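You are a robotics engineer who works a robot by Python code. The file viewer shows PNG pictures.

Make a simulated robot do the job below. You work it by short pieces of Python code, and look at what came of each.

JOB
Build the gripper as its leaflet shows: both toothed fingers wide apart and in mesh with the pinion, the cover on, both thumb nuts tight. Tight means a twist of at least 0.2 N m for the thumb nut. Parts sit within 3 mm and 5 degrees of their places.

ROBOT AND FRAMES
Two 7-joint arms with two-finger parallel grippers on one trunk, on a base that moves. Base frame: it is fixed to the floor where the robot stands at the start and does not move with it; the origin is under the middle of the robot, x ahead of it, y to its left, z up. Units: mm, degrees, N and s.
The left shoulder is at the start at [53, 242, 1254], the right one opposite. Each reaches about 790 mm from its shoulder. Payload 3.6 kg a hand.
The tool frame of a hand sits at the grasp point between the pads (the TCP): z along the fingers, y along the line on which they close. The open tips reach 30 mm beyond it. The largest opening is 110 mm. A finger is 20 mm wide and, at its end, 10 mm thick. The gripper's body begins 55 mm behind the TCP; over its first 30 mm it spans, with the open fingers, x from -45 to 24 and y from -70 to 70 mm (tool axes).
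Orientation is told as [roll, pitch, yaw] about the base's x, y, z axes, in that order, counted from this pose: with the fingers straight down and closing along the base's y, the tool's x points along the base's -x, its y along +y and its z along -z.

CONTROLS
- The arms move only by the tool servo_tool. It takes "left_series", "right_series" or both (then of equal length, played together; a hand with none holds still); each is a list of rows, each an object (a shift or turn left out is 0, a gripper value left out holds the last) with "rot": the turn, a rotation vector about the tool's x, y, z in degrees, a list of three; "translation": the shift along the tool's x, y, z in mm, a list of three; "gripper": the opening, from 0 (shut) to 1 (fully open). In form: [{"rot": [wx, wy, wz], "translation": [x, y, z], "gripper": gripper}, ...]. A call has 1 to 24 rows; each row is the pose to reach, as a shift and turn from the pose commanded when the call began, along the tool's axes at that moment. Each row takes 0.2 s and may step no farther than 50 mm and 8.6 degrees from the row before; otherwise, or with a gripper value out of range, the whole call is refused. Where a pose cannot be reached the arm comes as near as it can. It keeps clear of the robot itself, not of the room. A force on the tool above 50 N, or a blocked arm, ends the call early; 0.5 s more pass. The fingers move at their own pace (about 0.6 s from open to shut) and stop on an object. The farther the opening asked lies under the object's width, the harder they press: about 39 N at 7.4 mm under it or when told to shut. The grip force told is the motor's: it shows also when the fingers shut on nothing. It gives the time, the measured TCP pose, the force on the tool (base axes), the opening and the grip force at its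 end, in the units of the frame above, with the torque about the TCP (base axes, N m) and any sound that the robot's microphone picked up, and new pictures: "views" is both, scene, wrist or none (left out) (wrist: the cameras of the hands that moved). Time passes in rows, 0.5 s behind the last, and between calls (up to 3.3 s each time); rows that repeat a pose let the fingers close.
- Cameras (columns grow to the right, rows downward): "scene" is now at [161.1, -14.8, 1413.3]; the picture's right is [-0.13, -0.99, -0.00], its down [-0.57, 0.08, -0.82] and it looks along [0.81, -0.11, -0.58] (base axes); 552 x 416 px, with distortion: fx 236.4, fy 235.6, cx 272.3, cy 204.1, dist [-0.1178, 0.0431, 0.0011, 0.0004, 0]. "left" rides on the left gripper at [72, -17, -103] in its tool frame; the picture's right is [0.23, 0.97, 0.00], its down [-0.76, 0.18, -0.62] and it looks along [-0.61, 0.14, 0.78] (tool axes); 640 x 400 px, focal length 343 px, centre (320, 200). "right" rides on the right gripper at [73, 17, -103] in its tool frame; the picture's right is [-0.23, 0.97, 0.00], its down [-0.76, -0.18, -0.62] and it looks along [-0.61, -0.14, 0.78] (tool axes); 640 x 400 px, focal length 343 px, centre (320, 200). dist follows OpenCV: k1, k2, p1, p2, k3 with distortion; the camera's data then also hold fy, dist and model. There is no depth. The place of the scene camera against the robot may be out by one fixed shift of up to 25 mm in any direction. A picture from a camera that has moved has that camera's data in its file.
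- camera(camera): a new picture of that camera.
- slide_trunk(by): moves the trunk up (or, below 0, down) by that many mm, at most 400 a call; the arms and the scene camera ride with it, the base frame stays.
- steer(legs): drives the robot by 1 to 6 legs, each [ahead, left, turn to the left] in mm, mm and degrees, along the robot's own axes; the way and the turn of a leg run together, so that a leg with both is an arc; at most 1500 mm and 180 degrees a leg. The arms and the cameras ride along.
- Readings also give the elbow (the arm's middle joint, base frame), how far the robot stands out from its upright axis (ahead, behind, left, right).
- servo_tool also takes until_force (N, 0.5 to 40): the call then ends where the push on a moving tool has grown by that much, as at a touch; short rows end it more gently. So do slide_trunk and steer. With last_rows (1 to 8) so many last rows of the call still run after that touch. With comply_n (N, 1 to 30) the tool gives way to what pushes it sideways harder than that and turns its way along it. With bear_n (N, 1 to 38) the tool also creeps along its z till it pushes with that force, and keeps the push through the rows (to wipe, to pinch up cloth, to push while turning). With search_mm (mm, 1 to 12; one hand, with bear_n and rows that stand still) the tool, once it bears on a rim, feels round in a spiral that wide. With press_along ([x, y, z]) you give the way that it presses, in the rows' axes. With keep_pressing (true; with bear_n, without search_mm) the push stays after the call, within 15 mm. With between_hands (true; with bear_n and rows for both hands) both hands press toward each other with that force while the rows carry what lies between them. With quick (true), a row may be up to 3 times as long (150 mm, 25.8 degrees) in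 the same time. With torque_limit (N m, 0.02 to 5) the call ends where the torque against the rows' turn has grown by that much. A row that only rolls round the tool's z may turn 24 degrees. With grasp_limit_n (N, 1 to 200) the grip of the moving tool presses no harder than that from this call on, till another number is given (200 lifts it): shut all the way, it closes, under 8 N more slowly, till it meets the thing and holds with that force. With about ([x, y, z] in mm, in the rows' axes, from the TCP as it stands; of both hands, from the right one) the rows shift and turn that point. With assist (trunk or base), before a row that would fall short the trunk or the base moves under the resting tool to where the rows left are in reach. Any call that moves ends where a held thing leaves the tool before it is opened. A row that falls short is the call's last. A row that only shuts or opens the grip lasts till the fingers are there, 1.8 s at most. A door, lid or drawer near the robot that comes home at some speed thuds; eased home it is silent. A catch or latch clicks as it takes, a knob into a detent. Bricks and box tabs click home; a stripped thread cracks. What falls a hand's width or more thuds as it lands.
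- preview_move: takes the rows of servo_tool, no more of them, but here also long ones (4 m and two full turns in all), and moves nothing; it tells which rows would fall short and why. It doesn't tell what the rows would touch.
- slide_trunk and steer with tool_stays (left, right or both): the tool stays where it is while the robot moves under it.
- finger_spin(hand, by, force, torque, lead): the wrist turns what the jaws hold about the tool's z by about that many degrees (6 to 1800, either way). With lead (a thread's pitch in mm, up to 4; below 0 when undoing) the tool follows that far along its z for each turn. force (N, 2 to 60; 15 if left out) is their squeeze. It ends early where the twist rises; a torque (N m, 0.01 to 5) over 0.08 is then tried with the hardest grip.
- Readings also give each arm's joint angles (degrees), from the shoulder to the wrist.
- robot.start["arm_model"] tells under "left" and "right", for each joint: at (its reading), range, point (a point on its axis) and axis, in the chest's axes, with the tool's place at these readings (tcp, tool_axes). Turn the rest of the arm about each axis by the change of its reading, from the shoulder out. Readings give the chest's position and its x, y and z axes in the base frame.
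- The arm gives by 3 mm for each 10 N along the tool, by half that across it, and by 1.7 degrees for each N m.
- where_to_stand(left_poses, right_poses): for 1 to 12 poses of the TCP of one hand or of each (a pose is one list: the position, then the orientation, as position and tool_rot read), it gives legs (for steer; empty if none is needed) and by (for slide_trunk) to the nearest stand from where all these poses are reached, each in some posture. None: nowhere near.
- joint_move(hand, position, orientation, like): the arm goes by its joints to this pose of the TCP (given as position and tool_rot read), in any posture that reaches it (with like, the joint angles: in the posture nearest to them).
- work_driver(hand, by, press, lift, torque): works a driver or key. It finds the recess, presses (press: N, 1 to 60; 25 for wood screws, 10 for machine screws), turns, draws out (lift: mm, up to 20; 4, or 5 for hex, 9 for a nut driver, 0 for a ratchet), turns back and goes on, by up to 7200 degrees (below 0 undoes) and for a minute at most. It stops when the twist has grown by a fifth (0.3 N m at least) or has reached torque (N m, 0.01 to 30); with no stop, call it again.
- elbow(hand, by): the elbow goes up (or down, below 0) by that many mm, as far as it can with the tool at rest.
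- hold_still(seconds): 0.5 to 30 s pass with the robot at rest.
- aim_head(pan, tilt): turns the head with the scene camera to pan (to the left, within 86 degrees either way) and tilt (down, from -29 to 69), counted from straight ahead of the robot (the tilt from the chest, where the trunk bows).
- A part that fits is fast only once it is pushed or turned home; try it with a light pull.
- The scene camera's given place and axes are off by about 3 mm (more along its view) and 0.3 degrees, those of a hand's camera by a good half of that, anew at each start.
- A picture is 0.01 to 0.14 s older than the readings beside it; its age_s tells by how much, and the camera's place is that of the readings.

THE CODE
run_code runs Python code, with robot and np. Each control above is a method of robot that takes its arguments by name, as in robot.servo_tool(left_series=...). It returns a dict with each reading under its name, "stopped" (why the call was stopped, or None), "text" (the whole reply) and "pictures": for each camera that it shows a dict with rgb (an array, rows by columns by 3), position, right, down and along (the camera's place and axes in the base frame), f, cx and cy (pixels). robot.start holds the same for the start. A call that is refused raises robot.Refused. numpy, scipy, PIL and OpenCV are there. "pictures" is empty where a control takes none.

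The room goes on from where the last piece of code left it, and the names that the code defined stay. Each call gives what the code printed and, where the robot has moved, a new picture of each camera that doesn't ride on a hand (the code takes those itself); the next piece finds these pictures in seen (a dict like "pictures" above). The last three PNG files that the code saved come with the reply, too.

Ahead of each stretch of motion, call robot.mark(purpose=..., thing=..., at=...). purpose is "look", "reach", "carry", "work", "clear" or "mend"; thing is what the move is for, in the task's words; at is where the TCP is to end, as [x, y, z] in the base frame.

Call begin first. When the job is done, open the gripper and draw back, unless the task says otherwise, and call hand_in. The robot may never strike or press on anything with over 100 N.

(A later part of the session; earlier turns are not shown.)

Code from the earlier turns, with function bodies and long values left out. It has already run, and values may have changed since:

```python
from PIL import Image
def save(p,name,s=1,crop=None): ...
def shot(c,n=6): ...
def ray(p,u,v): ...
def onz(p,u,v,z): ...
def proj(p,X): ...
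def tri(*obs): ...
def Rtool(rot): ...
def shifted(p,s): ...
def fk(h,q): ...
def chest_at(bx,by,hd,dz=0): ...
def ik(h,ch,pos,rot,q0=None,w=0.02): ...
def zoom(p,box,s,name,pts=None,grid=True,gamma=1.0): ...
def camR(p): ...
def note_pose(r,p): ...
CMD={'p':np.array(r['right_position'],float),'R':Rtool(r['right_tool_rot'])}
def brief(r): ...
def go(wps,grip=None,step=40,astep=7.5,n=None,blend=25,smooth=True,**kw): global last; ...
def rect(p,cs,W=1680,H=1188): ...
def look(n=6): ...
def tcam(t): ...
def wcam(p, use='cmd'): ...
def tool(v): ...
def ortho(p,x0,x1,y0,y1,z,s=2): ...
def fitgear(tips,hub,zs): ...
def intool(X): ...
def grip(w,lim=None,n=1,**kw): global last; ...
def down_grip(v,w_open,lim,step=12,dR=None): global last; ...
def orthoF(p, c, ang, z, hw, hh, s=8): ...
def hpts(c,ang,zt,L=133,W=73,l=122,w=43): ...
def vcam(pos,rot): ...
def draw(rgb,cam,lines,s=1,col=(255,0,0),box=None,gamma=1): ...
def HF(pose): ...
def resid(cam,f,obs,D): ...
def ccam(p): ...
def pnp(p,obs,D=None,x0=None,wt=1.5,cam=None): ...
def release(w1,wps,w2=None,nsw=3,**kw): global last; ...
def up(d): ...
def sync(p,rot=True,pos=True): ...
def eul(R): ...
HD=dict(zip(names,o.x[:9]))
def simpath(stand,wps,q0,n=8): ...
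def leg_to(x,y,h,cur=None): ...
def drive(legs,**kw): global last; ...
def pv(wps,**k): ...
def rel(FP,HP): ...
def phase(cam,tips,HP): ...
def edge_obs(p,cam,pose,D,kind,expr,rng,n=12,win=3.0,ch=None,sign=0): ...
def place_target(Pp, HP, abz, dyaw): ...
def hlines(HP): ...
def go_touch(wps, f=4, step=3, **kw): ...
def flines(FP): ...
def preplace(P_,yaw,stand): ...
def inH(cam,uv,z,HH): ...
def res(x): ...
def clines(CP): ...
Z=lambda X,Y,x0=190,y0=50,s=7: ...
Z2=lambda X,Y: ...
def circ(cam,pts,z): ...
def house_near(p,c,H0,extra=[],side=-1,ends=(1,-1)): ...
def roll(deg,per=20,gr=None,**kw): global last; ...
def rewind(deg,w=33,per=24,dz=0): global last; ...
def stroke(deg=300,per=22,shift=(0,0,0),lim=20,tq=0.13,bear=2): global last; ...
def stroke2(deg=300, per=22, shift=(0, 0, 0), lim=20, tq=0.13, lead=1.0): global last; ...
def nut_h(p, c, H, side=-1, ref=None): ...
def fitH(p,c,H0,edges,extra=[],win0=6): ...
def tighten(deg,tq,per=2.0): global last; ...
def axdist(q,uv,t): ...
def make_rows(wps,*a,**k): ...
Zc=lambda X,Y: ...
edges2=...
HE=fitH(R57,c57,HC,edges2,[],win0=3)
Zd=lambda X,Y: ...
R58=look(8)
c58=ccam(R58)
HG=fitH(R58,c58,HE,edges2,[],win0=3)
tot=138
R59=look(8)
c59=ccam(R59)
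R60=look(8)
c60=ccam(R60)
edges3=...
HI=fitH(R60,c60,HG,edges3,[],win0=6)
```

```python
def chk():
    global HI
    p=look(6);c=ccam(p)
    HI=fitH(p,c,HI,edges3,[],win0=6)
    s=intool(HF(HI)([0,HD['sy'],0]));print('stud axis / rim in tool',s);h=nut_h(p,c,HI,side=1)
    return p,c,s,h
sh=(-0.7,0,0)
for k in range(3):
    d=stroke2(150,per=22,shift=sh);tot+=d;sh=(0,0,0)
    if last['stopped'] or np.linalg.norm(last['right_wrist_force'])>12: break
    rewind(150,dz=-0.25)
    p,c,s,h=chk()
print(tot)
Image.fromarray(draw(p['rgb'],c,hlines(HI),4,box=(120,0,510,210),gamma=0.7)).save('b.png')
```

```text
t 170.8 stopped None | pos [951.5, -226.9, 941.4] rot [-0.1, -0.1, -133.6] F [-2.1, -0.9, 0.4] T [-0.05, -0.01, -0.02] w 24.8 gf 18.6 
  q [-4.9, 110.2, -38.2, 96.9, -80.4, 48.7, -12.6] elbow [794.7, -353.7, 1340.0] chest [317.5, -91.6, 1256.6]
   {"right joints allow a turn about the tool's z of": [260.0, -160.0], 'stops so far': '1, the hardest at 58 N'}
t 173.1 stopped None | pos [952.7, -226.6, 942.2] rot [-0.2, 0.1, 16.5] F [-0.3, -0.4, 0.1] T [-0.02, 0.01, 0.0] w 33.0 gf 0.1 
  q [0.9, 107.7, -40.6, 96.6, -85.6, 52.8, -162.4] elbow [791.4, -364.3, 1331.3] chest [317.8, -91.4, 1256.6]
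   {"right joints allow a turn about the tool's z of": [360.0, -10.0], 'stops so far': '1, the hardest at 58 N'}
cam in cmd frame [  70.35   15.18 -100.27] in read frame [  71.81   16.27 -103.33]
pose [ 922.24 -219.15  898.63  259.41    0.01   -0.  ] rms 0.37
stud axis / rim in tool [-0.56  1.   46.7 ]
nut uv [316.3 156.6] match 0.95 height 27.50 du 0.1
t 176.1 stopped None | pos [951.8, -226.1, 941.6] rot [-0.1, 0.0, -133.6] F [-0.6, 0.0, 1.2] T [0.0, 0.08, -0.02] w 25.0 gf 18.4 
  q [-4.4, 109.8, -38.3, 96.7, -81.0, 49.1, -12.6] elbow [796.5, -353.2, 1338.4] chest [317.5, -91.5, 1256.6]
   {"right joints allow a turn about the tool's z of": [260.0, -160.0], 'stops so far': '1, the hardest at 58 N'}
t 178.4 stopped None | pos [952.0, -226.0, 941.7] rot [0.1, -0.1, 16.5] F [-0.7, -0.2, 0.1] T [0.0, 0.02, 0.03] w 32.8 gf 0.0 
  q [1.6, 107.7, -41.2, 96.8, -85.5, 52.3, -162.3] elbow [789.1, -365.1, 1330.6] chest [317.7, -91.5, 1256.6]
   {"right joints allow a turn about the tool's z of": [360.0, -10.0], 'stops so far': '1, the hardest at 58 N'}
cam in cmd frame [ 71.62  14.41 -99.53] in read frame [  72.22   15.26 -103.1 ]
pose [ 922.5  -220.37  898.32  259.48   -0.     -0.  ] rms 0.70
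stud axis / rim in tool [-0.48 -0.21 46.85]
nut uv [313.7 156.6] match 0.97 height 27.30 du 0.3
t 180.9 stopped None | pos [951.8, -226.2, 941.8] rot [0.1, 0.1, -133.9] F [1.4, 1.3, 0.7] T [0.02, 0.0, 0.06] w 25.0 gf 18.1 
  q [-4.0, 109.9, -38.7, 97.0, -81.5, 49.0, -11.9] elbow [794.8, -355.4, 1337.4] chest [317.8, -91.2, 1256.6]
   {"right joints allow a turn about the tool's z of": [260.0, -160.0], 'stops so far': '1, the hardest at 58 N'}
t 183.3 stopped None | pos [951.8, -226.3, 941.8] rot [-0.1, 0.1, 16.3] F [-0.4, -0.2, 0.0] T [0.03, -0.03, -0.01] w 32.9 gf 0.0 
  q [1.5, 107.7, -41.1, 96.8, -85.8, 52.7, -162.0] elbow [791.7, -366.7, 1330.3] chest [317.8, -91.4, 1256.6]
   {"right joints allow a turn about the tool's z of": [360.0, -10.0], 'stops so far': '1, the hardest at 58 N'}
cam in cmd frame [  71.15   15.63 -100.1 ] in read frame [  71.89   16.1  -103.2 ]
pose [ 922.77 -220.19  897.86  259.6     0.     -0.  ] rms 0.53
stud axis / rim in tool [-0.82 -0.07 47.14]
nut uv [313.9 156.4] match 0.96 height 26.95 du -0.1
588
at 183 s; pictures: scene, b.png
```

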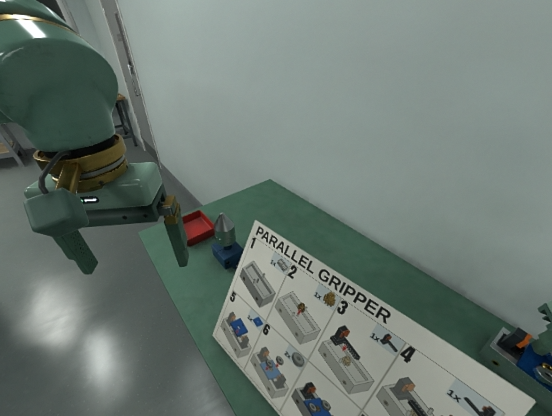

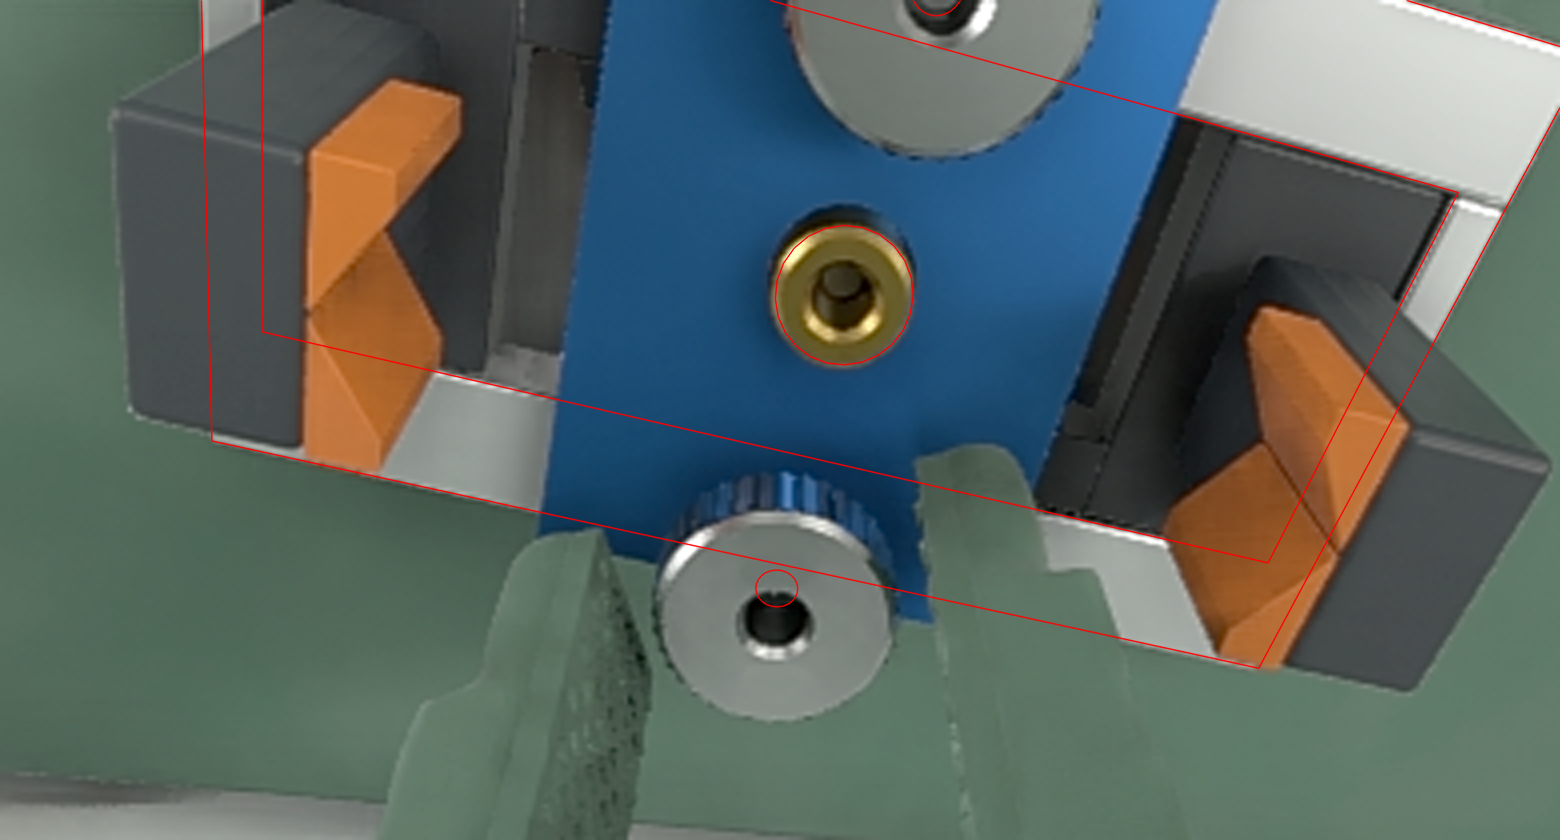

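```python
sh=(-0.3,0,0)
for k in range(7):
    d=stroke2(150,per=22 if tot<1300 else 12,shift=(0,0,0));tot+=d
    if last['stopped'] or np.linalg.norm(last['right_wrist_force'])>12 or abs(last['right_torque'][2])>0.15: break
    rewind(150,dz=-0.15 if s[2]>45.8 else -0.42)
    p,c,s,h=chk()
    if h<23.8 or np.linalg.norm(s[:2])>2: break
print(tot)
R61=look(8);c61=ccam(R61)
Image.fromarray(draw(R61['rgb'],c61,hlines(HI),2,gamma=0.7)).save('b.png')
```

```text
t 185.9 stopped None | pos [951.9, -226.4, 941.7] rot [0.0, 0.1, -133.5] F [-1.1, -1.0, 0.2] T [-0.01, 0.02, 0.04] w 25.0 gf 17.9 
  q [-3.6, 109.6, -38.8, 96.8, -81.4, 49.3, -12.8] elbow [794.3, -351.8, 1337.3] chest [317.5, -91.6, 1256.6]
   {"right joints allow a turn about the tool's z of": [260.0, -160.0], 'stops so far': '1, the hardest at 58 N'}
t 188.1 stopped None | pos [951.8, -226.3, 941.8] rot [0.1, -0.1, 16.6] F [-1.0, 0.3, 0.0] T [-0.01, -0.01, -0.03] w 32.7 gf 0.1 
  q [1.9, 107.7, -41.5, 96.9, -85.6, 52.4, -162.3] elbow [791.3, -367.4, 1331.9] chest [317.8, -91.5, 1256.6]
   {"right joints allow a turn about the tool's z of": [360.0, -10.0], 'stops so far': '1, the hardest at 58 N'}
cam in cmd frame [  72.75   15.89 -100.27] in read frame [  73.04   17.1  -103.3 ]
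pose [ 922.75 -220.31  897.79  259.45   -0.01   -0.  ] rms 0.67
stud axis / rim in tool [-0.72 -0.24 46.95]
nut uv [313.7 156. ] match 0.98 height 26.55 du 0.2
t 191.0 stopped None | pos [953.3, -226.4, 941.6] rot [0.1, 0.0, -133.6] F [-0.4, -0.7, 0.6] T [-0.01, -0.02, -0.02] w 24.9 gf 17.9 
  q [-3.7, 109.4, -38.5, 96.7, -82.2, 49.7, -12.0] elbow [795.0, -357.0, 1337.0] chest [317.7, -91.6, 1256.6]
   {"right joints allow a turn about the tool's z of": [260.0, -160.0], 'stops so far': '1, the hardest at 58 N'}
t 193.3 stopped None | pos [953.6, -226.2, 942.1] rot [-0.2, -0.1, 16.6] F [-0.4, 0.7, -0.4] T [0.01, 0.01, 0.02] w 32.9 gf 0.0 
  q [1.3, 107.5, -40.9, 96.7, -86.0, 52.6, -162.1] elbow [788.8, -362.8, 1328.8] chest [317.7, -91.4, 1256.6]
   {"right joints allow a turn about the tool's z of": [360.0, -10.0], 'stops so far': '1, the hardest at 58 N'}
cam in cmd frame [  70.91   15.76 -100.23] in read frame [  72.95   16.85 -102.79]
pose [ 921.91 -220.48  897.88  259.29   -0.     -0.  ] rms 0.62
stud axis / rim in tool [ 0.16 -0.24 46.59]
nut uv [313.1 154.2] match 0.98 height 26.15 du 0.1
t 195.8 stopped None | pos [951.5, -225.5, 942.6] rot [-0.2, -0.4, -133.6] F [-2.4, -2.0, 0.2] T [-0.04, 0.08, 0.04] w 24.7 gf 18.0 
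  q [-3.7, 109.2, -38.4, 96.4, -81.8, 50.4, -13.2] elbow [791.5, -356.4, 1335.7] chest [317.5, -91.7, 1256.6]
   {"right joints allow a turn about the tool's z of": [260.0, -160.0], 'stops so far': '1, the hardest at 58 N'}
t 197.8 stopped None | pos [953.0, -225.3, 942.4] rot [0.2, 0.2, 16.6] F [0.8, 0.1, 0.2] T [0.01, -0.01, -0.02] w 31.8 gf 0.1 
  q [1.8, 107.3, -41.1, 96.5, -85.7, 52.9, -162.6] elbow [790.4, -364.7, 1329.9] chest [317.7, -91.5, 1256.6]
   {"right joints allow a turn about the tool's z of": [360.0, -10.0], 'stops so far': '1, the hardest at 58 N'}
cam in cmd frame [  71.15   15.63 -100.6 ] in read frame [  73.42   16.4  -102.09]
pose [ 922.35 -221.02  897.4   259.48    0.     -0.  ] rms 0.65
stud axis / rim in tool [-0.15 -0.8  46.8 ]
nut uv [312.5 154.2] match 0.97 height 25.65 du 0.6
t 200.3 stopped None | pos [951.5, -225.9, 940.7] rot [-0.3, 0.0, -133.7] F [-1.9, -0.4, -0.5] T [-0.04, 0.0, 0.03] w 25.0 gf 19.2 
  q [-3.1, 109.1, -38.9, 96.6, -82.0, 49.9, -12.7] elbow [794.8, -358.1, 1336.0] chest [317.7, -91.6, 1256.6]
   {"right joints allow a turn about the tool's z of": [260.0, -160.0], 'stops so far': '1, the hardest at 58 N'}
t 202.6 stopped None | pos [953.4, -225.8, 942.0] rot [0.0, -0.2, 16.8] F [0.4, 0.0, 0.0] T [0.0, 0.02, 0.02] w 32.8 gf 0.0 
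  q [1.6, 107.5, -41.1, 96.7, -85.9, 52.5, -162.4] elbow [790.5, -365.7, 1329.9] chest [317.7, -91.4, 1256.6]
   {"right joints allow a turn about the tool's z of": [360.0, -10.0], 'stops so far': '1, the hardest at 58 N'}
cam in cmd frame [  70.62   14.95 -101.17] in read frame [  72.36   16.21 -103.35]
pose [ 922.15 -220.55  897.54  259.15    0.     -0.  ] rms 0.67
stud axis / rim in tool [-0.02 -0.44 46.39]
nut uv [313.1 153.6] match 0.96 height 25.10 du 0.4
t 205.0 stopped None | pos [950.9, -226.2, 941.6] rot [-0.2, -0.4, -133.7] F [-2.2, -2.5, 0.2] T [-0.07, 0.02, 0.04] w 24.8 gf 17.3 
  q [-3.6, 109.0, -38.4, 96.4, -82.2, 50.5, -12.8] elbow [794.1, -355.4, 1335.0] chest [317.5, -91.8, 1256.6]
   {"right joints allow a turn about the tool's z of": [260.0, -160.0], 'stops so far': '1, the hardest at 58 N'}
t 207.3 stopped None | pos [953.3, -225.5, 940.8] rot [0.0, 0.0, 16.7] F [0.1, 0.0, -0.8] T [-0.01, -0.02, 0.01] w 32.6 gf 0.0 
  q [1.4, 107.4, -40.8, 96.7, -86.1, 52.7, -162.2] elbow [792.0, -364.6, 1326.7] chest [317.7, -91.5, 1256.6]
   {"right joints allow a turn about the tool's z of": [360.0, -10.0], 'stops so far': '1, the hardest at 58 N'}
cam in cmd frame [ 70.92  16.08 -99.43] in read frame [  73.02   16.9  -102.3 ]
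pose [ 922.41 -220.69  897.7   259.28    0.     -0.  ] rms 0.54
stud axis / rim in tool [-0.26 -0.59 45.97]
nut uv [312.7 154.4] match 0.98 height 24.90 du 0.2
t 210.5 stopped stopped in row 12 (right hand): the torque grew by the amount asked; the commanded pose is now the measured one | pos [953.2, -225.1, 940.6] rot [-0.1, 0.1, -89.0] F [-2.0, 0.4, -0.4] T [-0.03, 0.06, -0.13] w 24.5 gf 18.9 
  q [-1.8, 108.3, -39.2, 96.4, -83.6, 51.0, -57.1] elbow [793.3, -356.5, 1330.7] chest [317.7, -91.4, 1256.6]
   {"right joints allow a turn about the tool's z of": [310.0, -110.0], 'stops so far': '1, the hardest at 58 N', 'stopped in row 12 (right hand)': 'the torque grew by the amount asked; the commanded pose is now the measured one'}
1443.7
cam in cmd frame [ 72.09  18.11 -99.43] in read frame [  71.6    16.17 -102.1 ]
at 210 s; pictures: scene, b.png
```

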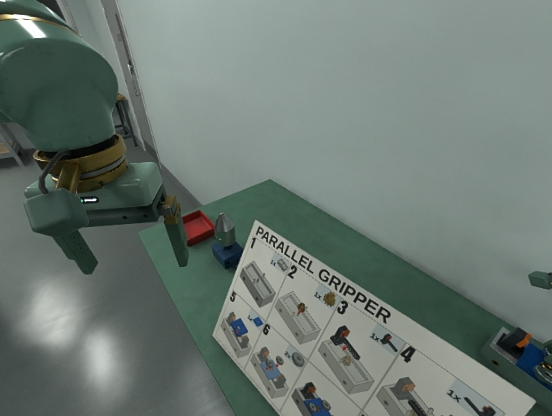

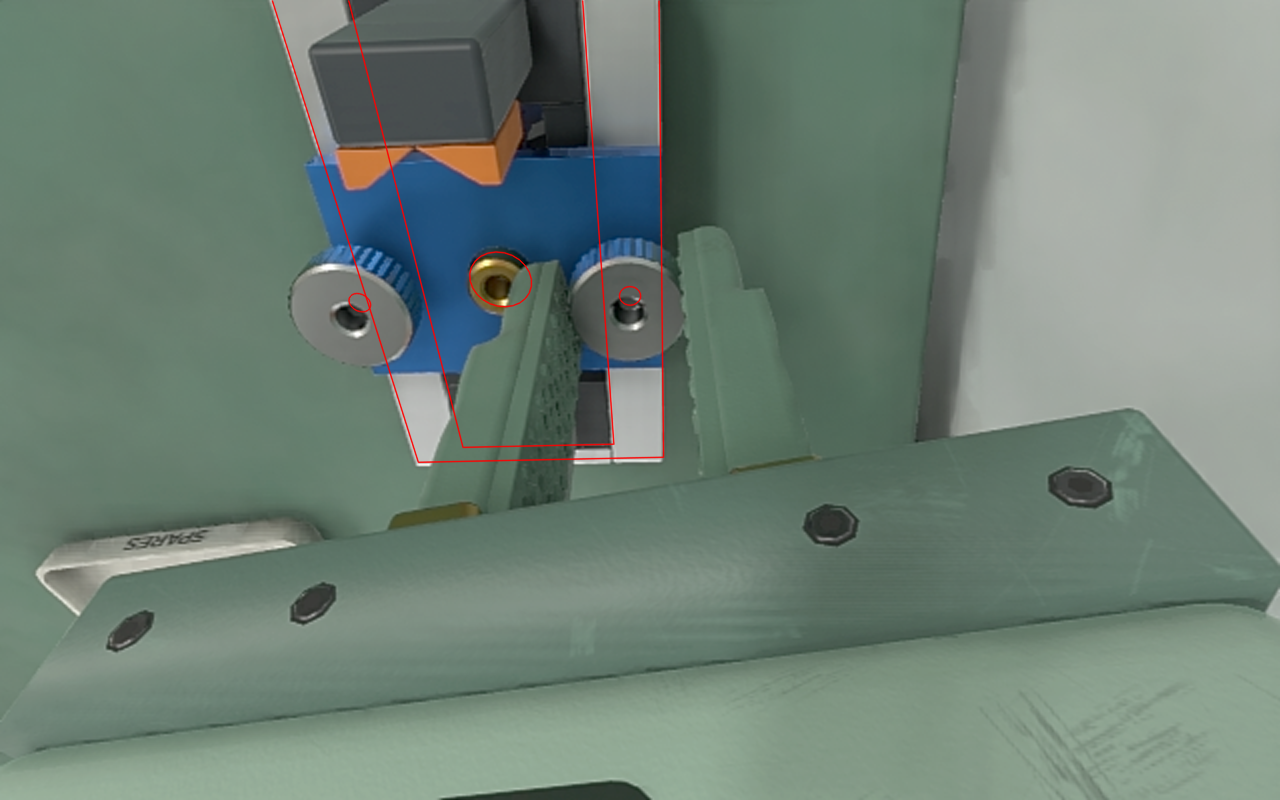

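```python
tighten(12,0.47)
R62=look(8);c62=ccam(R62)
Image.fromarray(draw(R62['rgb'],c62,hlines(HI),2,gamma=0.7)).save('b.png')
```

```text
t 213.2 stopped None | pos [953.1, -225.5, 940.6] rot [-0.1, 0.1, -99.7] F [-0.5, -1.1, -0.1] T [0.01, 0.05, 0.34] w 24.3 gf 38.1 
  q [-2.3, 108.5, -38.9, 96.4, -83.3, 51.0, -46.3] elbow [795.8, -361.4, 1335.3] chest [317.9, -91.8, 1256.6]
   {"right joints allow a turn about the tool's z of": [300.0, -120.0], 'stops so far': '1, the hardest at 58 N'}
turned 12
cam in cmd frame [ 72.94  18.49 -99.13] in read frame [  72.03   18.38 -101.81]
at 213 s; pictures: scene, b.png
```

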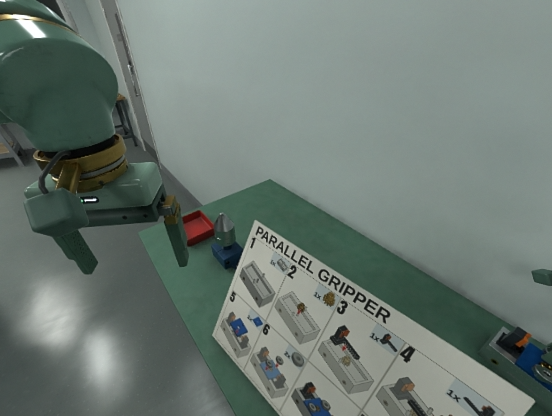

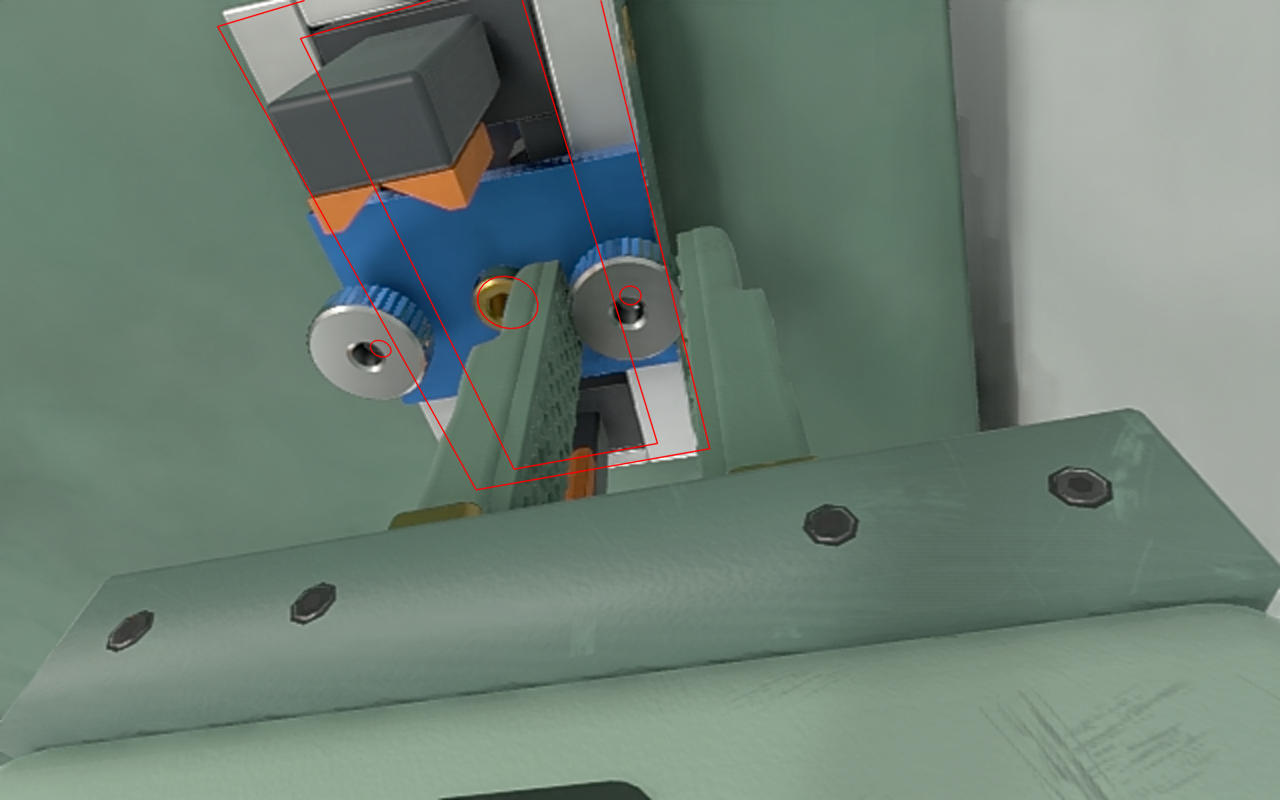

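```python
edges4=[('a','0,W/2,0',(-62,-33),8),('a','0,-W/2,0',(-62,-33),8),('a','0,w/2,0',(-58,-33),6),('a','0,W/2,0',(38,62),5),('a','0,-W/2,0',(42,62),4),('b','L/2,0,0',(12,33),5)]
HJ=fitH(R61,c61,HI,edges4,[],win0=4)
print(intool(HF(HJ)([0,HD['sy'],0])))
Image.fromarray(draw(R61['rgb'],c61,hlines(HJ),5,box=(110,0,400,250),gamma=0.7)).save('a.png')
circ=lambda b,z,r:HF(HJ)([[r*np.cos(t),b+r*np.sin(t),z] for t in np.linspace(0,2*np.pi,40)])
Image.fromarray(draw(R61['rgb'],c61,[circ(HD['sy'],24.2,13),circ(-HD['sy'],24.2,13),circ(HD['sy'],24.2,4),circ(-HD['sy'],24.2,4)],7,box=(135,100,365,200),gamma=0.7)).save('b.png')
```

```text
pose [ 922.16 -221.29  898.99  259.11    0.01   -0.01] rms 0.28
[-1.13  0.37 44.38]
at 213 s; pictures: a.png, b.png
```

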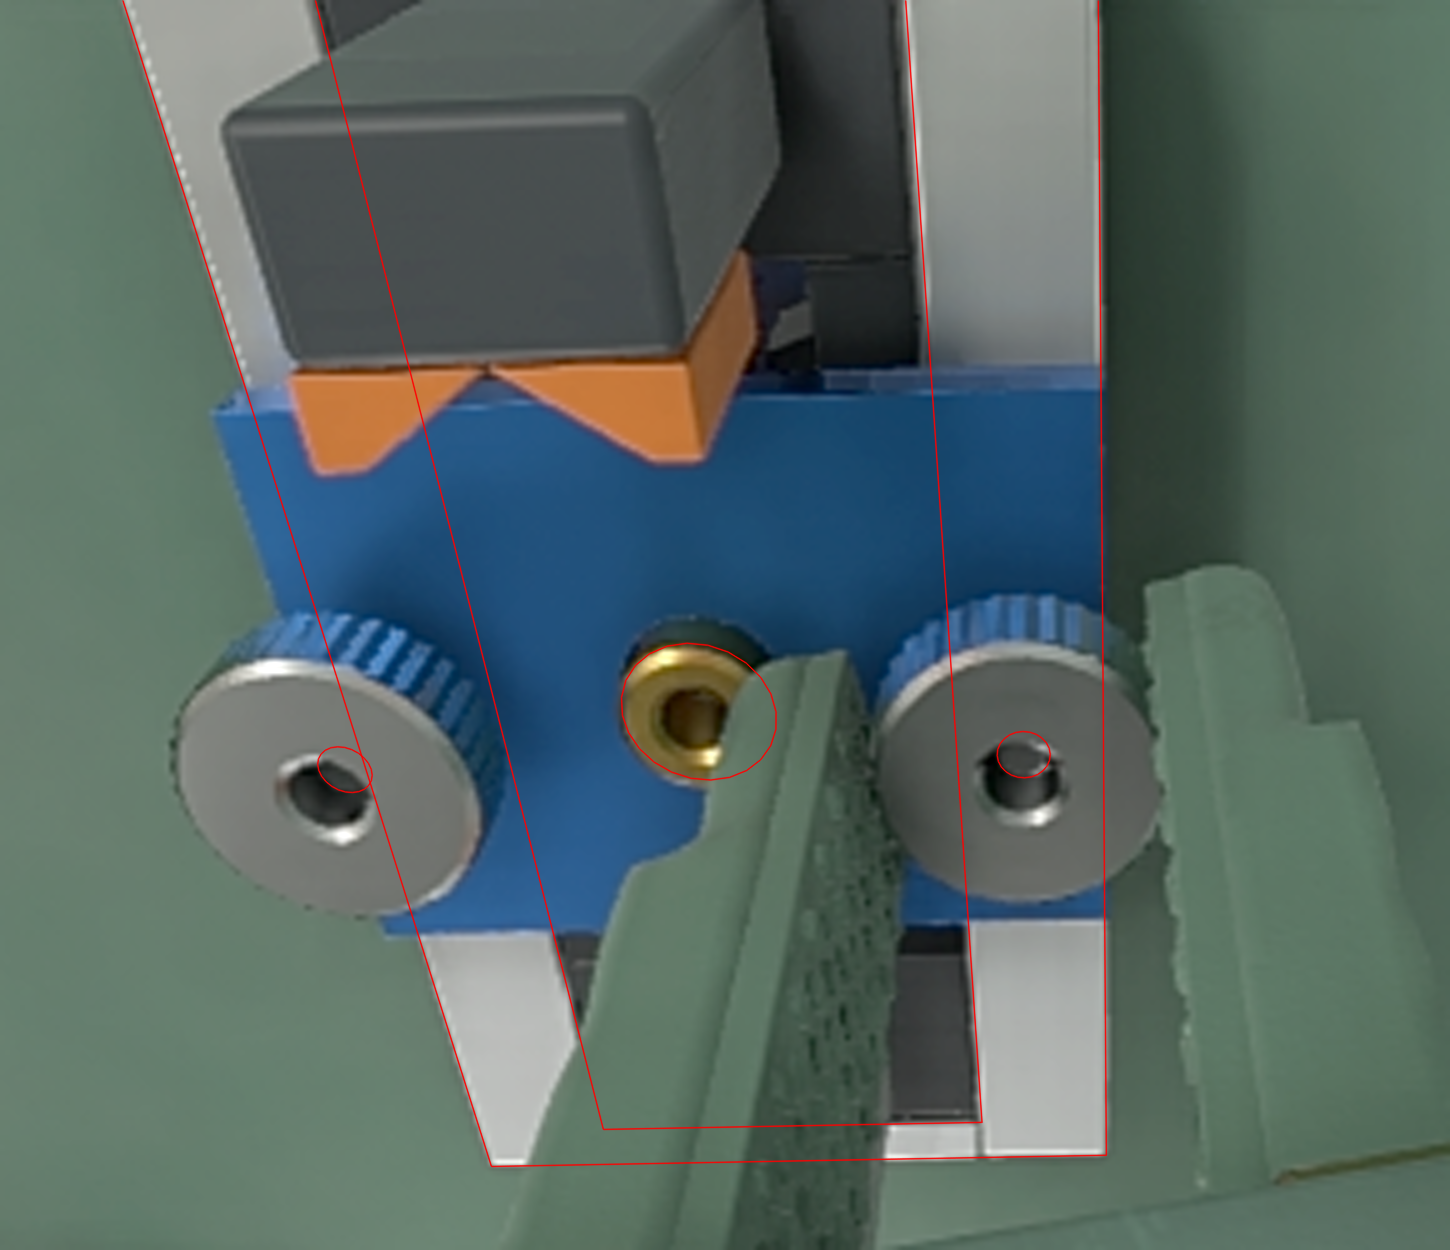

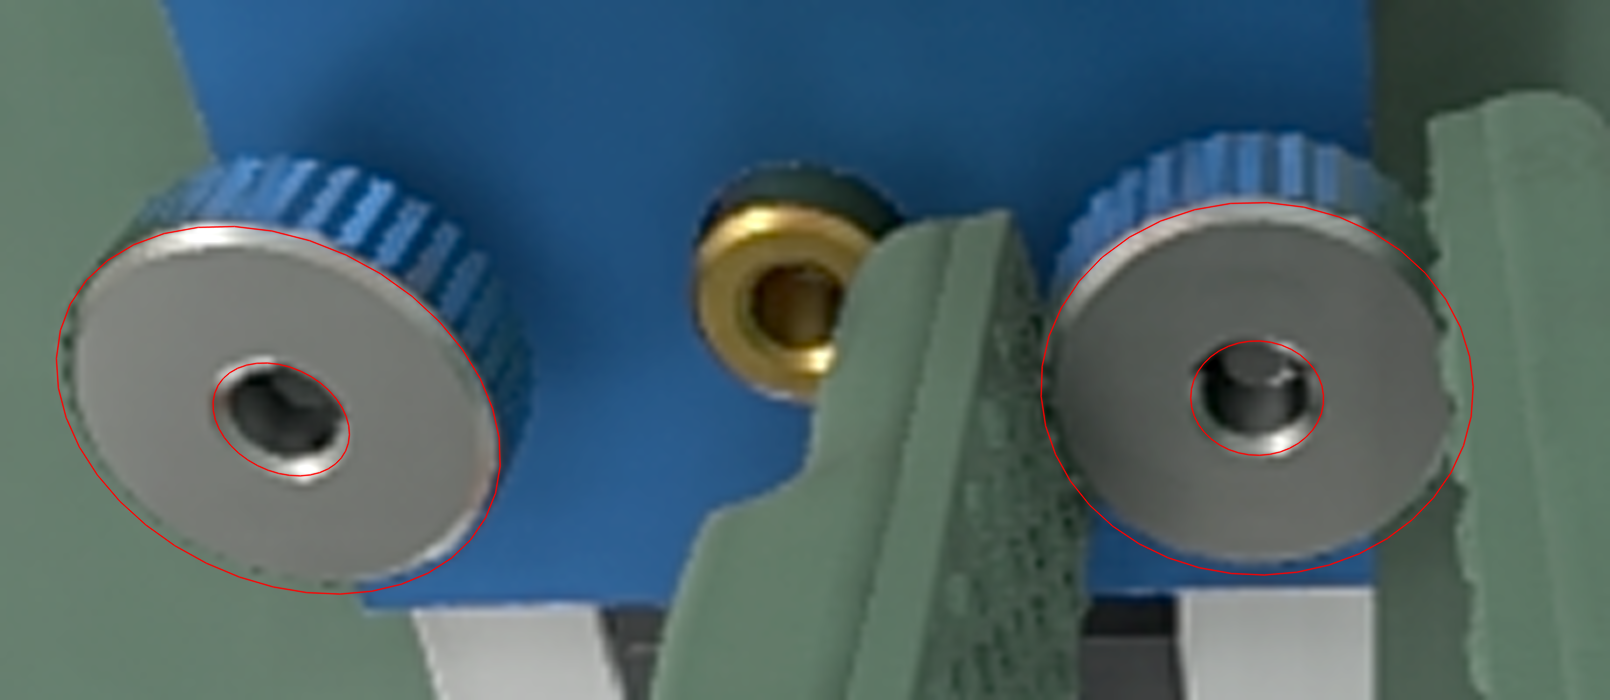

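```python
PF=np.array([900.,-170.,1100.])
robot.mark(purpose='clear',thing='second thumb nut',at=PF.tolist())
pv([(up(62),CMD['R']),(PF,CMD['R'])])
last=robot.servo_tool(right_series=[{'gripper':33/110.}]);brief(last)
R63=look(8);c63=ccam(R63)
zoom(R63,(100,0,420,260),4,'a.png',gamma=0.7)
if not last['stopped'] and np.linalg.norm(last['right_wrist_force'])<2.5 and abs(last['right_torque'][2])<0.1:
    rows,p_,R_=make_rows([(up(62),CMD['R']),(PF,CMD['R'])],33,step=30)
    for r_ in rows:
        if r_['translation'][2]<-55: r_['gripper']=1.0
    print([np.round(r_['translation']) for r_ in rows])
    last=robot.servo_tool(right_series=rows);brief(last)
    if not last['stopped']: CMD['p']=p_;CMD['R']=R_
    R64=look(8);c64=ccam(R64)
    zoom(R64,(0,0,640,400),2,'b.png',gamma=0.7)
```

```text
7 every row is in reach
t 214.5 stopped None | pos [953.2, -225.7, 940.4] rot [-0.2, 0.0, -100.5] F [0.1, -0.2, -0.2] T [0.01, 0.02, 0.02] w 33.5 gf 0.1 
  q [-2.3, 108.5, -39.1, 96.5, -83.2, 50.8, -45.7] elbow [795.8, -361.4, 1335.3] chest [317.7, -91.5, 1256.6]
   {'left_mean force': [-0.15, -0.13, 0.12], 'right_mean force': [0.02, -0.29, -0.19], "right joints allow a turn about the tool's z of": [300.0, -120.0], 'stops so far': '1, the hardest at 58 N'}
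cam in cmd frame [  72.82   18.42 -100.03] in read frame [  72.17   16.98 -103.06]
[array([  0.,   0., -11.]), array([  0.,   0., -34.]), array([  3.,  -4., -61.]), array([ 11., -15., -85.]), array([  21.,  -29., -107.]), array([  32.,  -44., -130.]), array([  40.,  -55., -148.]), array([  45.,  -61., -157.])]
t 216.5 stopped None | pos [899.4, -170.7, 1096.3] rot [0.0, 0.1, -100.6] F [0.1, -0.8, 0.5] T [0.03, -0.01, -0.01] w 109.8 gf 0.0 
  q [9.9, 130.8, -35.0, 114.1, -73.0, 62.0, -43.4] elbow [732.5, -351.9, 1449.1] chest [317.7, -91.4, 1256.6]
   {"right joints allow a turn about the tool's z of": [230.0, -130.0], 'stops so far': '1, the hardest at 58 N'}
cam in cmd frame [ 69.74  16.25 -99.  ] in read frame [  70.51   17.56 -102.58]
at 217 s; pictures: scene, a.png, b.png
```

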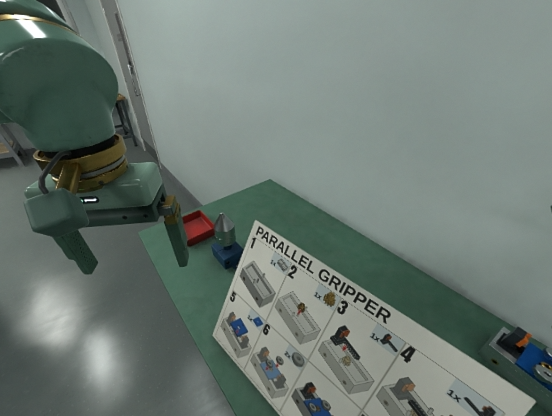

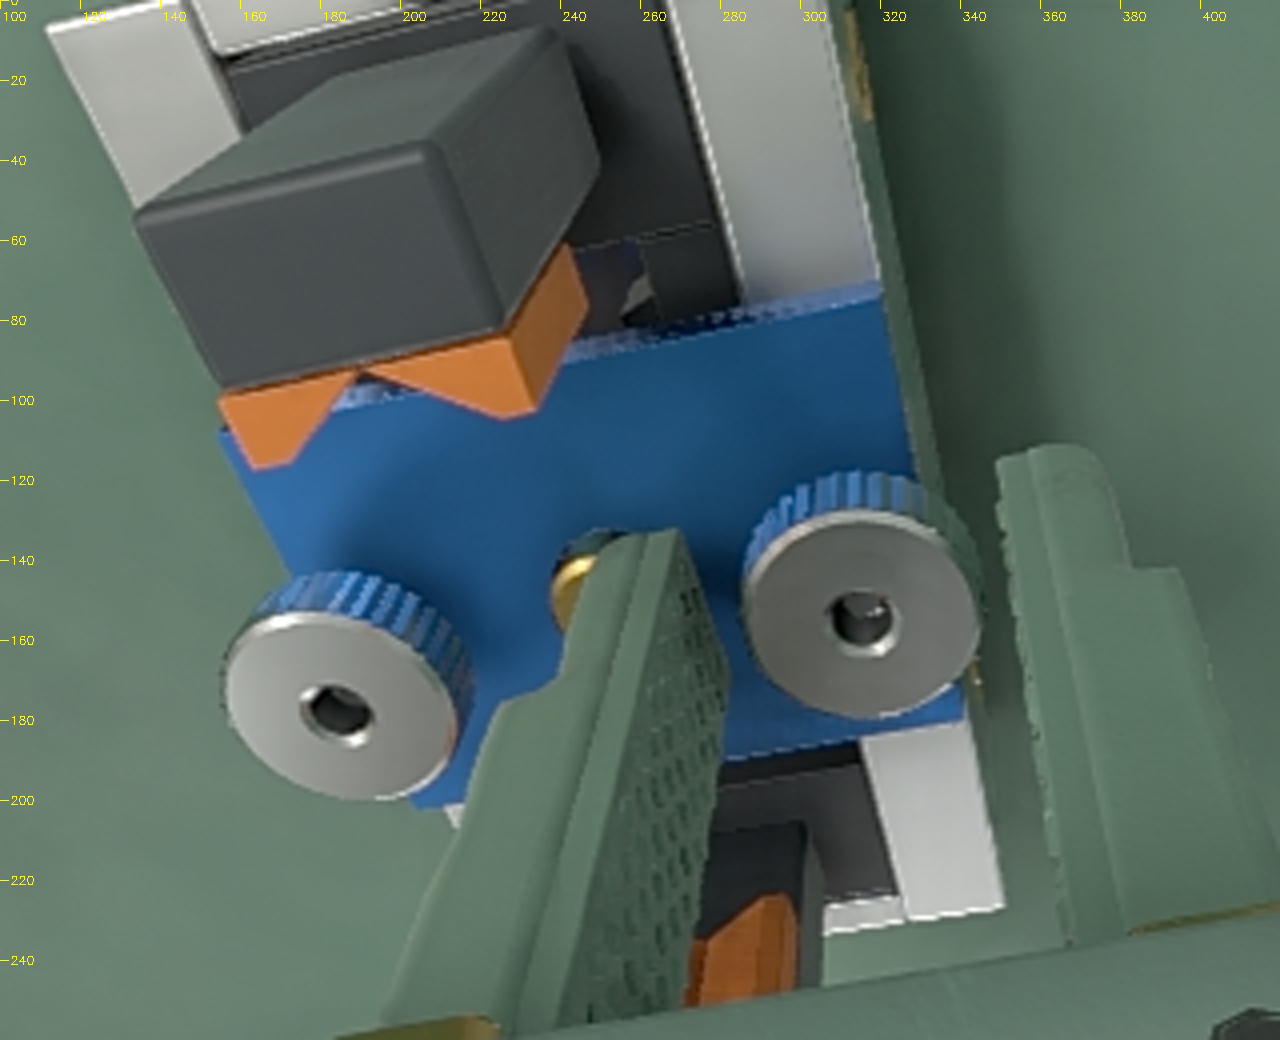

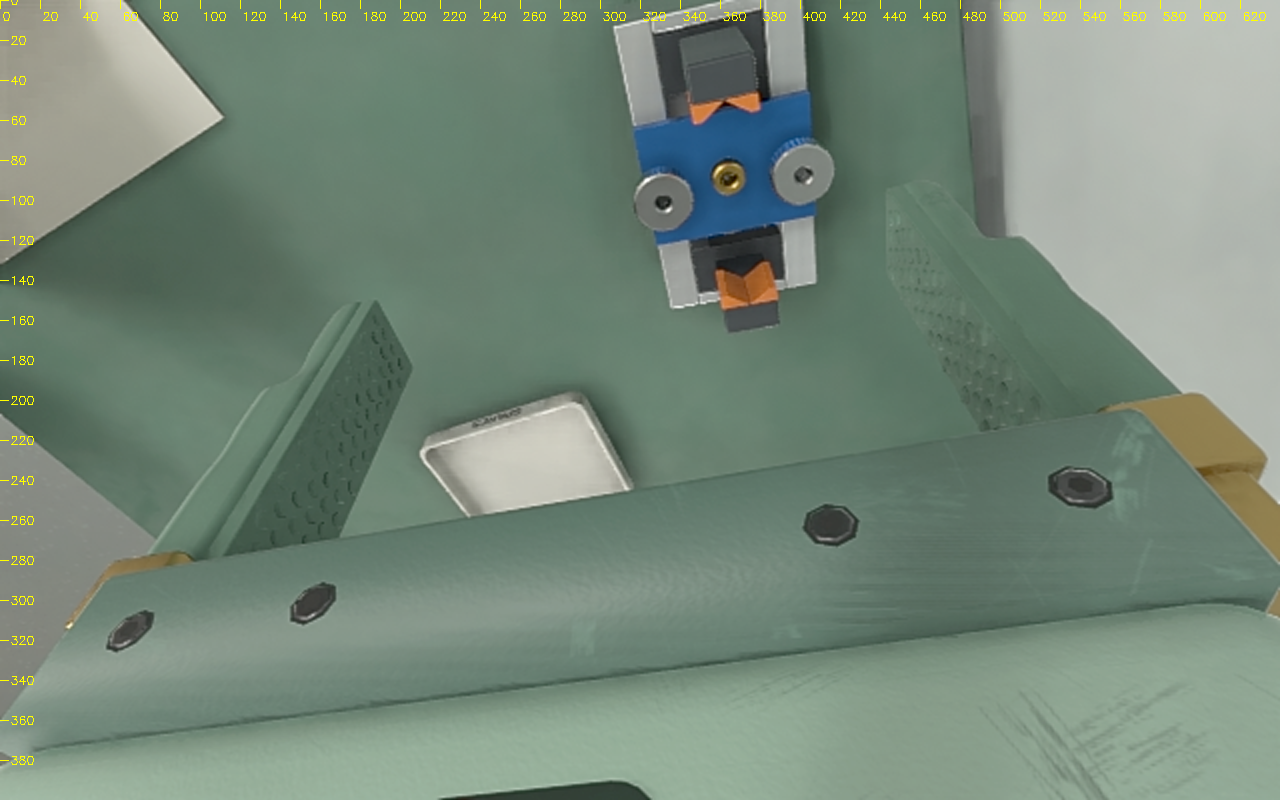

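```python
R65=look(10);c65=ccam(R65)
edges5=[('a','0,W/2,0',(-60,-33),6),('a','0,-W/2,0',(-62,-33),6),('a','0,W/2,0',(38,62),5),('a','0,-W/2,0',(38,62),5),('b','L/2,0,0',(22,33),4),('b','L/2,0,0',(-33,-18),4),('b','-L/2,0,0',(-33,0),5)]
H0=HJ.copy();H0[3]-=3;H0[1]+=1.5
HK=fitH(R65,c65,H0,edges5,[],win0=6)
zoom(R65,(280,0,450,180),6,'a.png',gamma=0.7)
S9=shot('scene');zoom(S9,(200,210,552,416),4,'b.png',gamma=0.8)
S0=robot.start['pictures']['scene'];zoom(S0,(0,0,552,416),3,'c.png',gamma=0.8)
```

```text
cam in cmd frame [ 69.74  16.25 -99.  ] in read frame [  70.51   17.56 -102.58]
pose [ 922.96 -219.86  899.44  257.32   -0.01    0.02] rms 0.15
at 217 s; pictures: a.png, b.png, c.png
```

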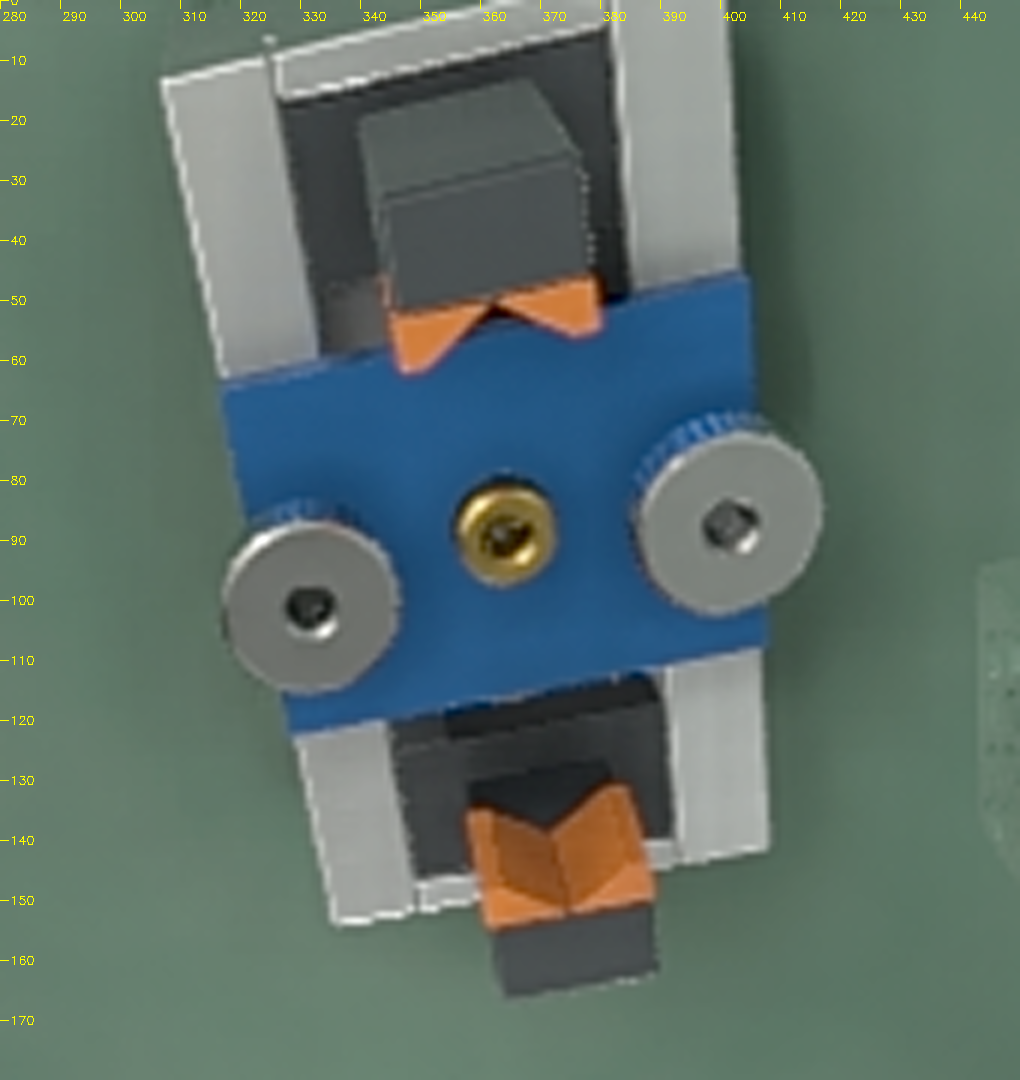

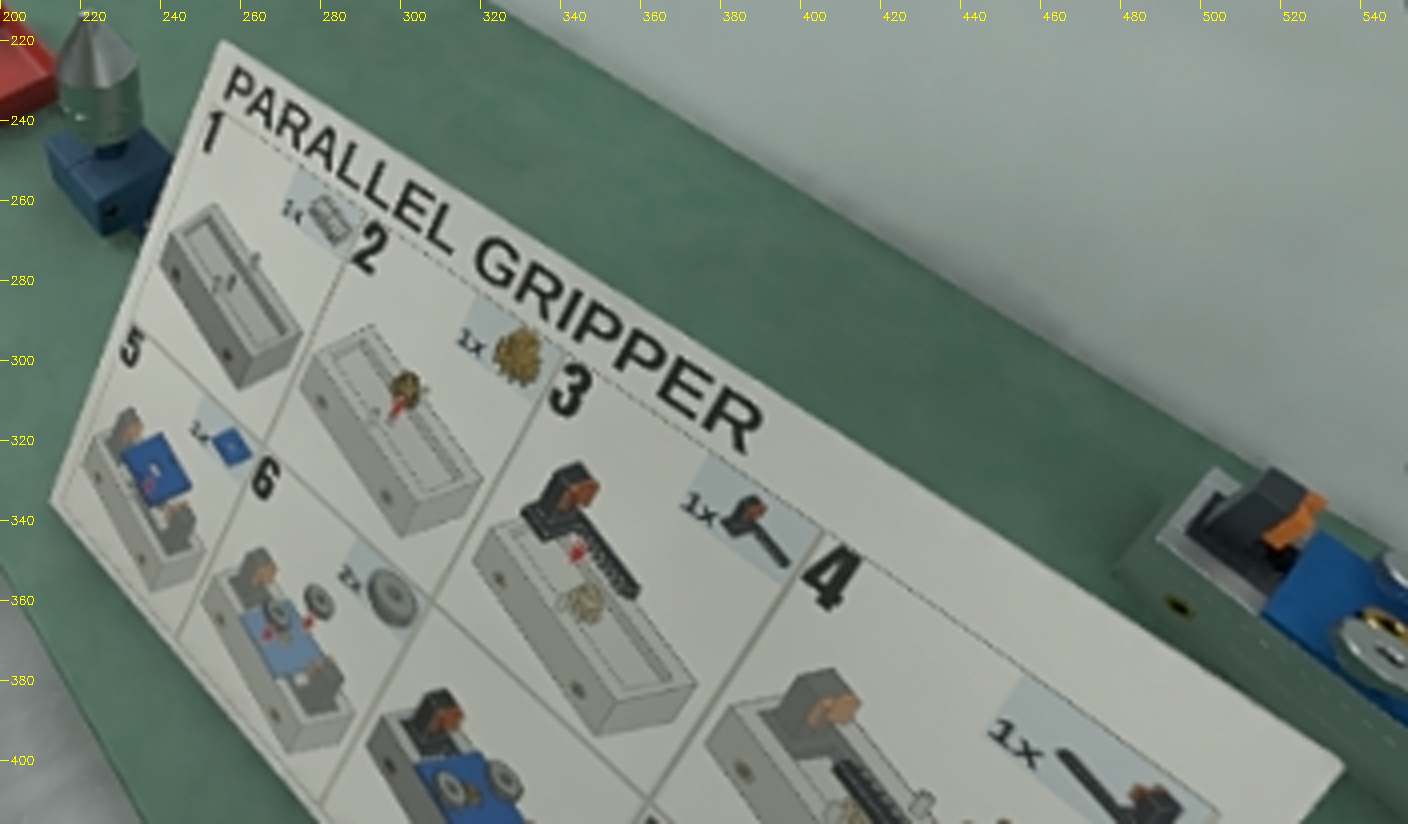

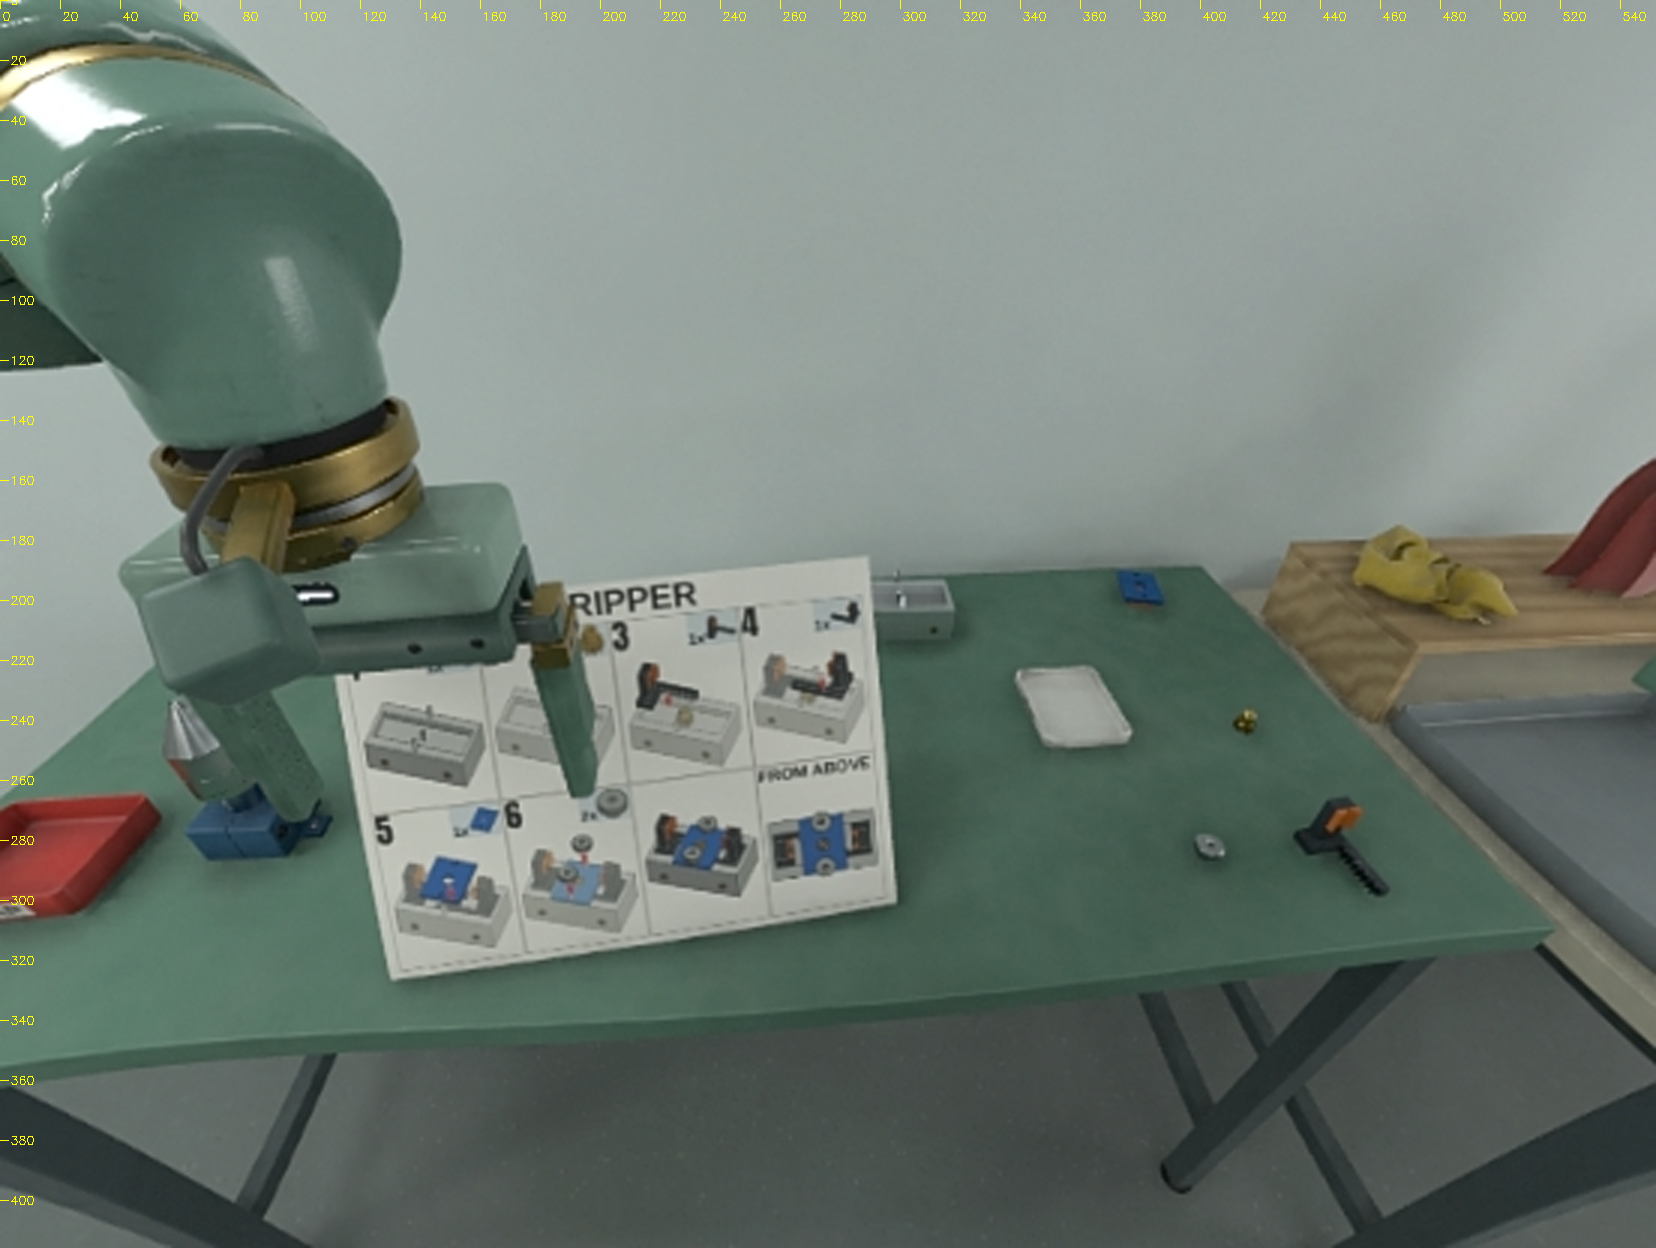

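Request:
hand_in()

```text
Handed in.
```

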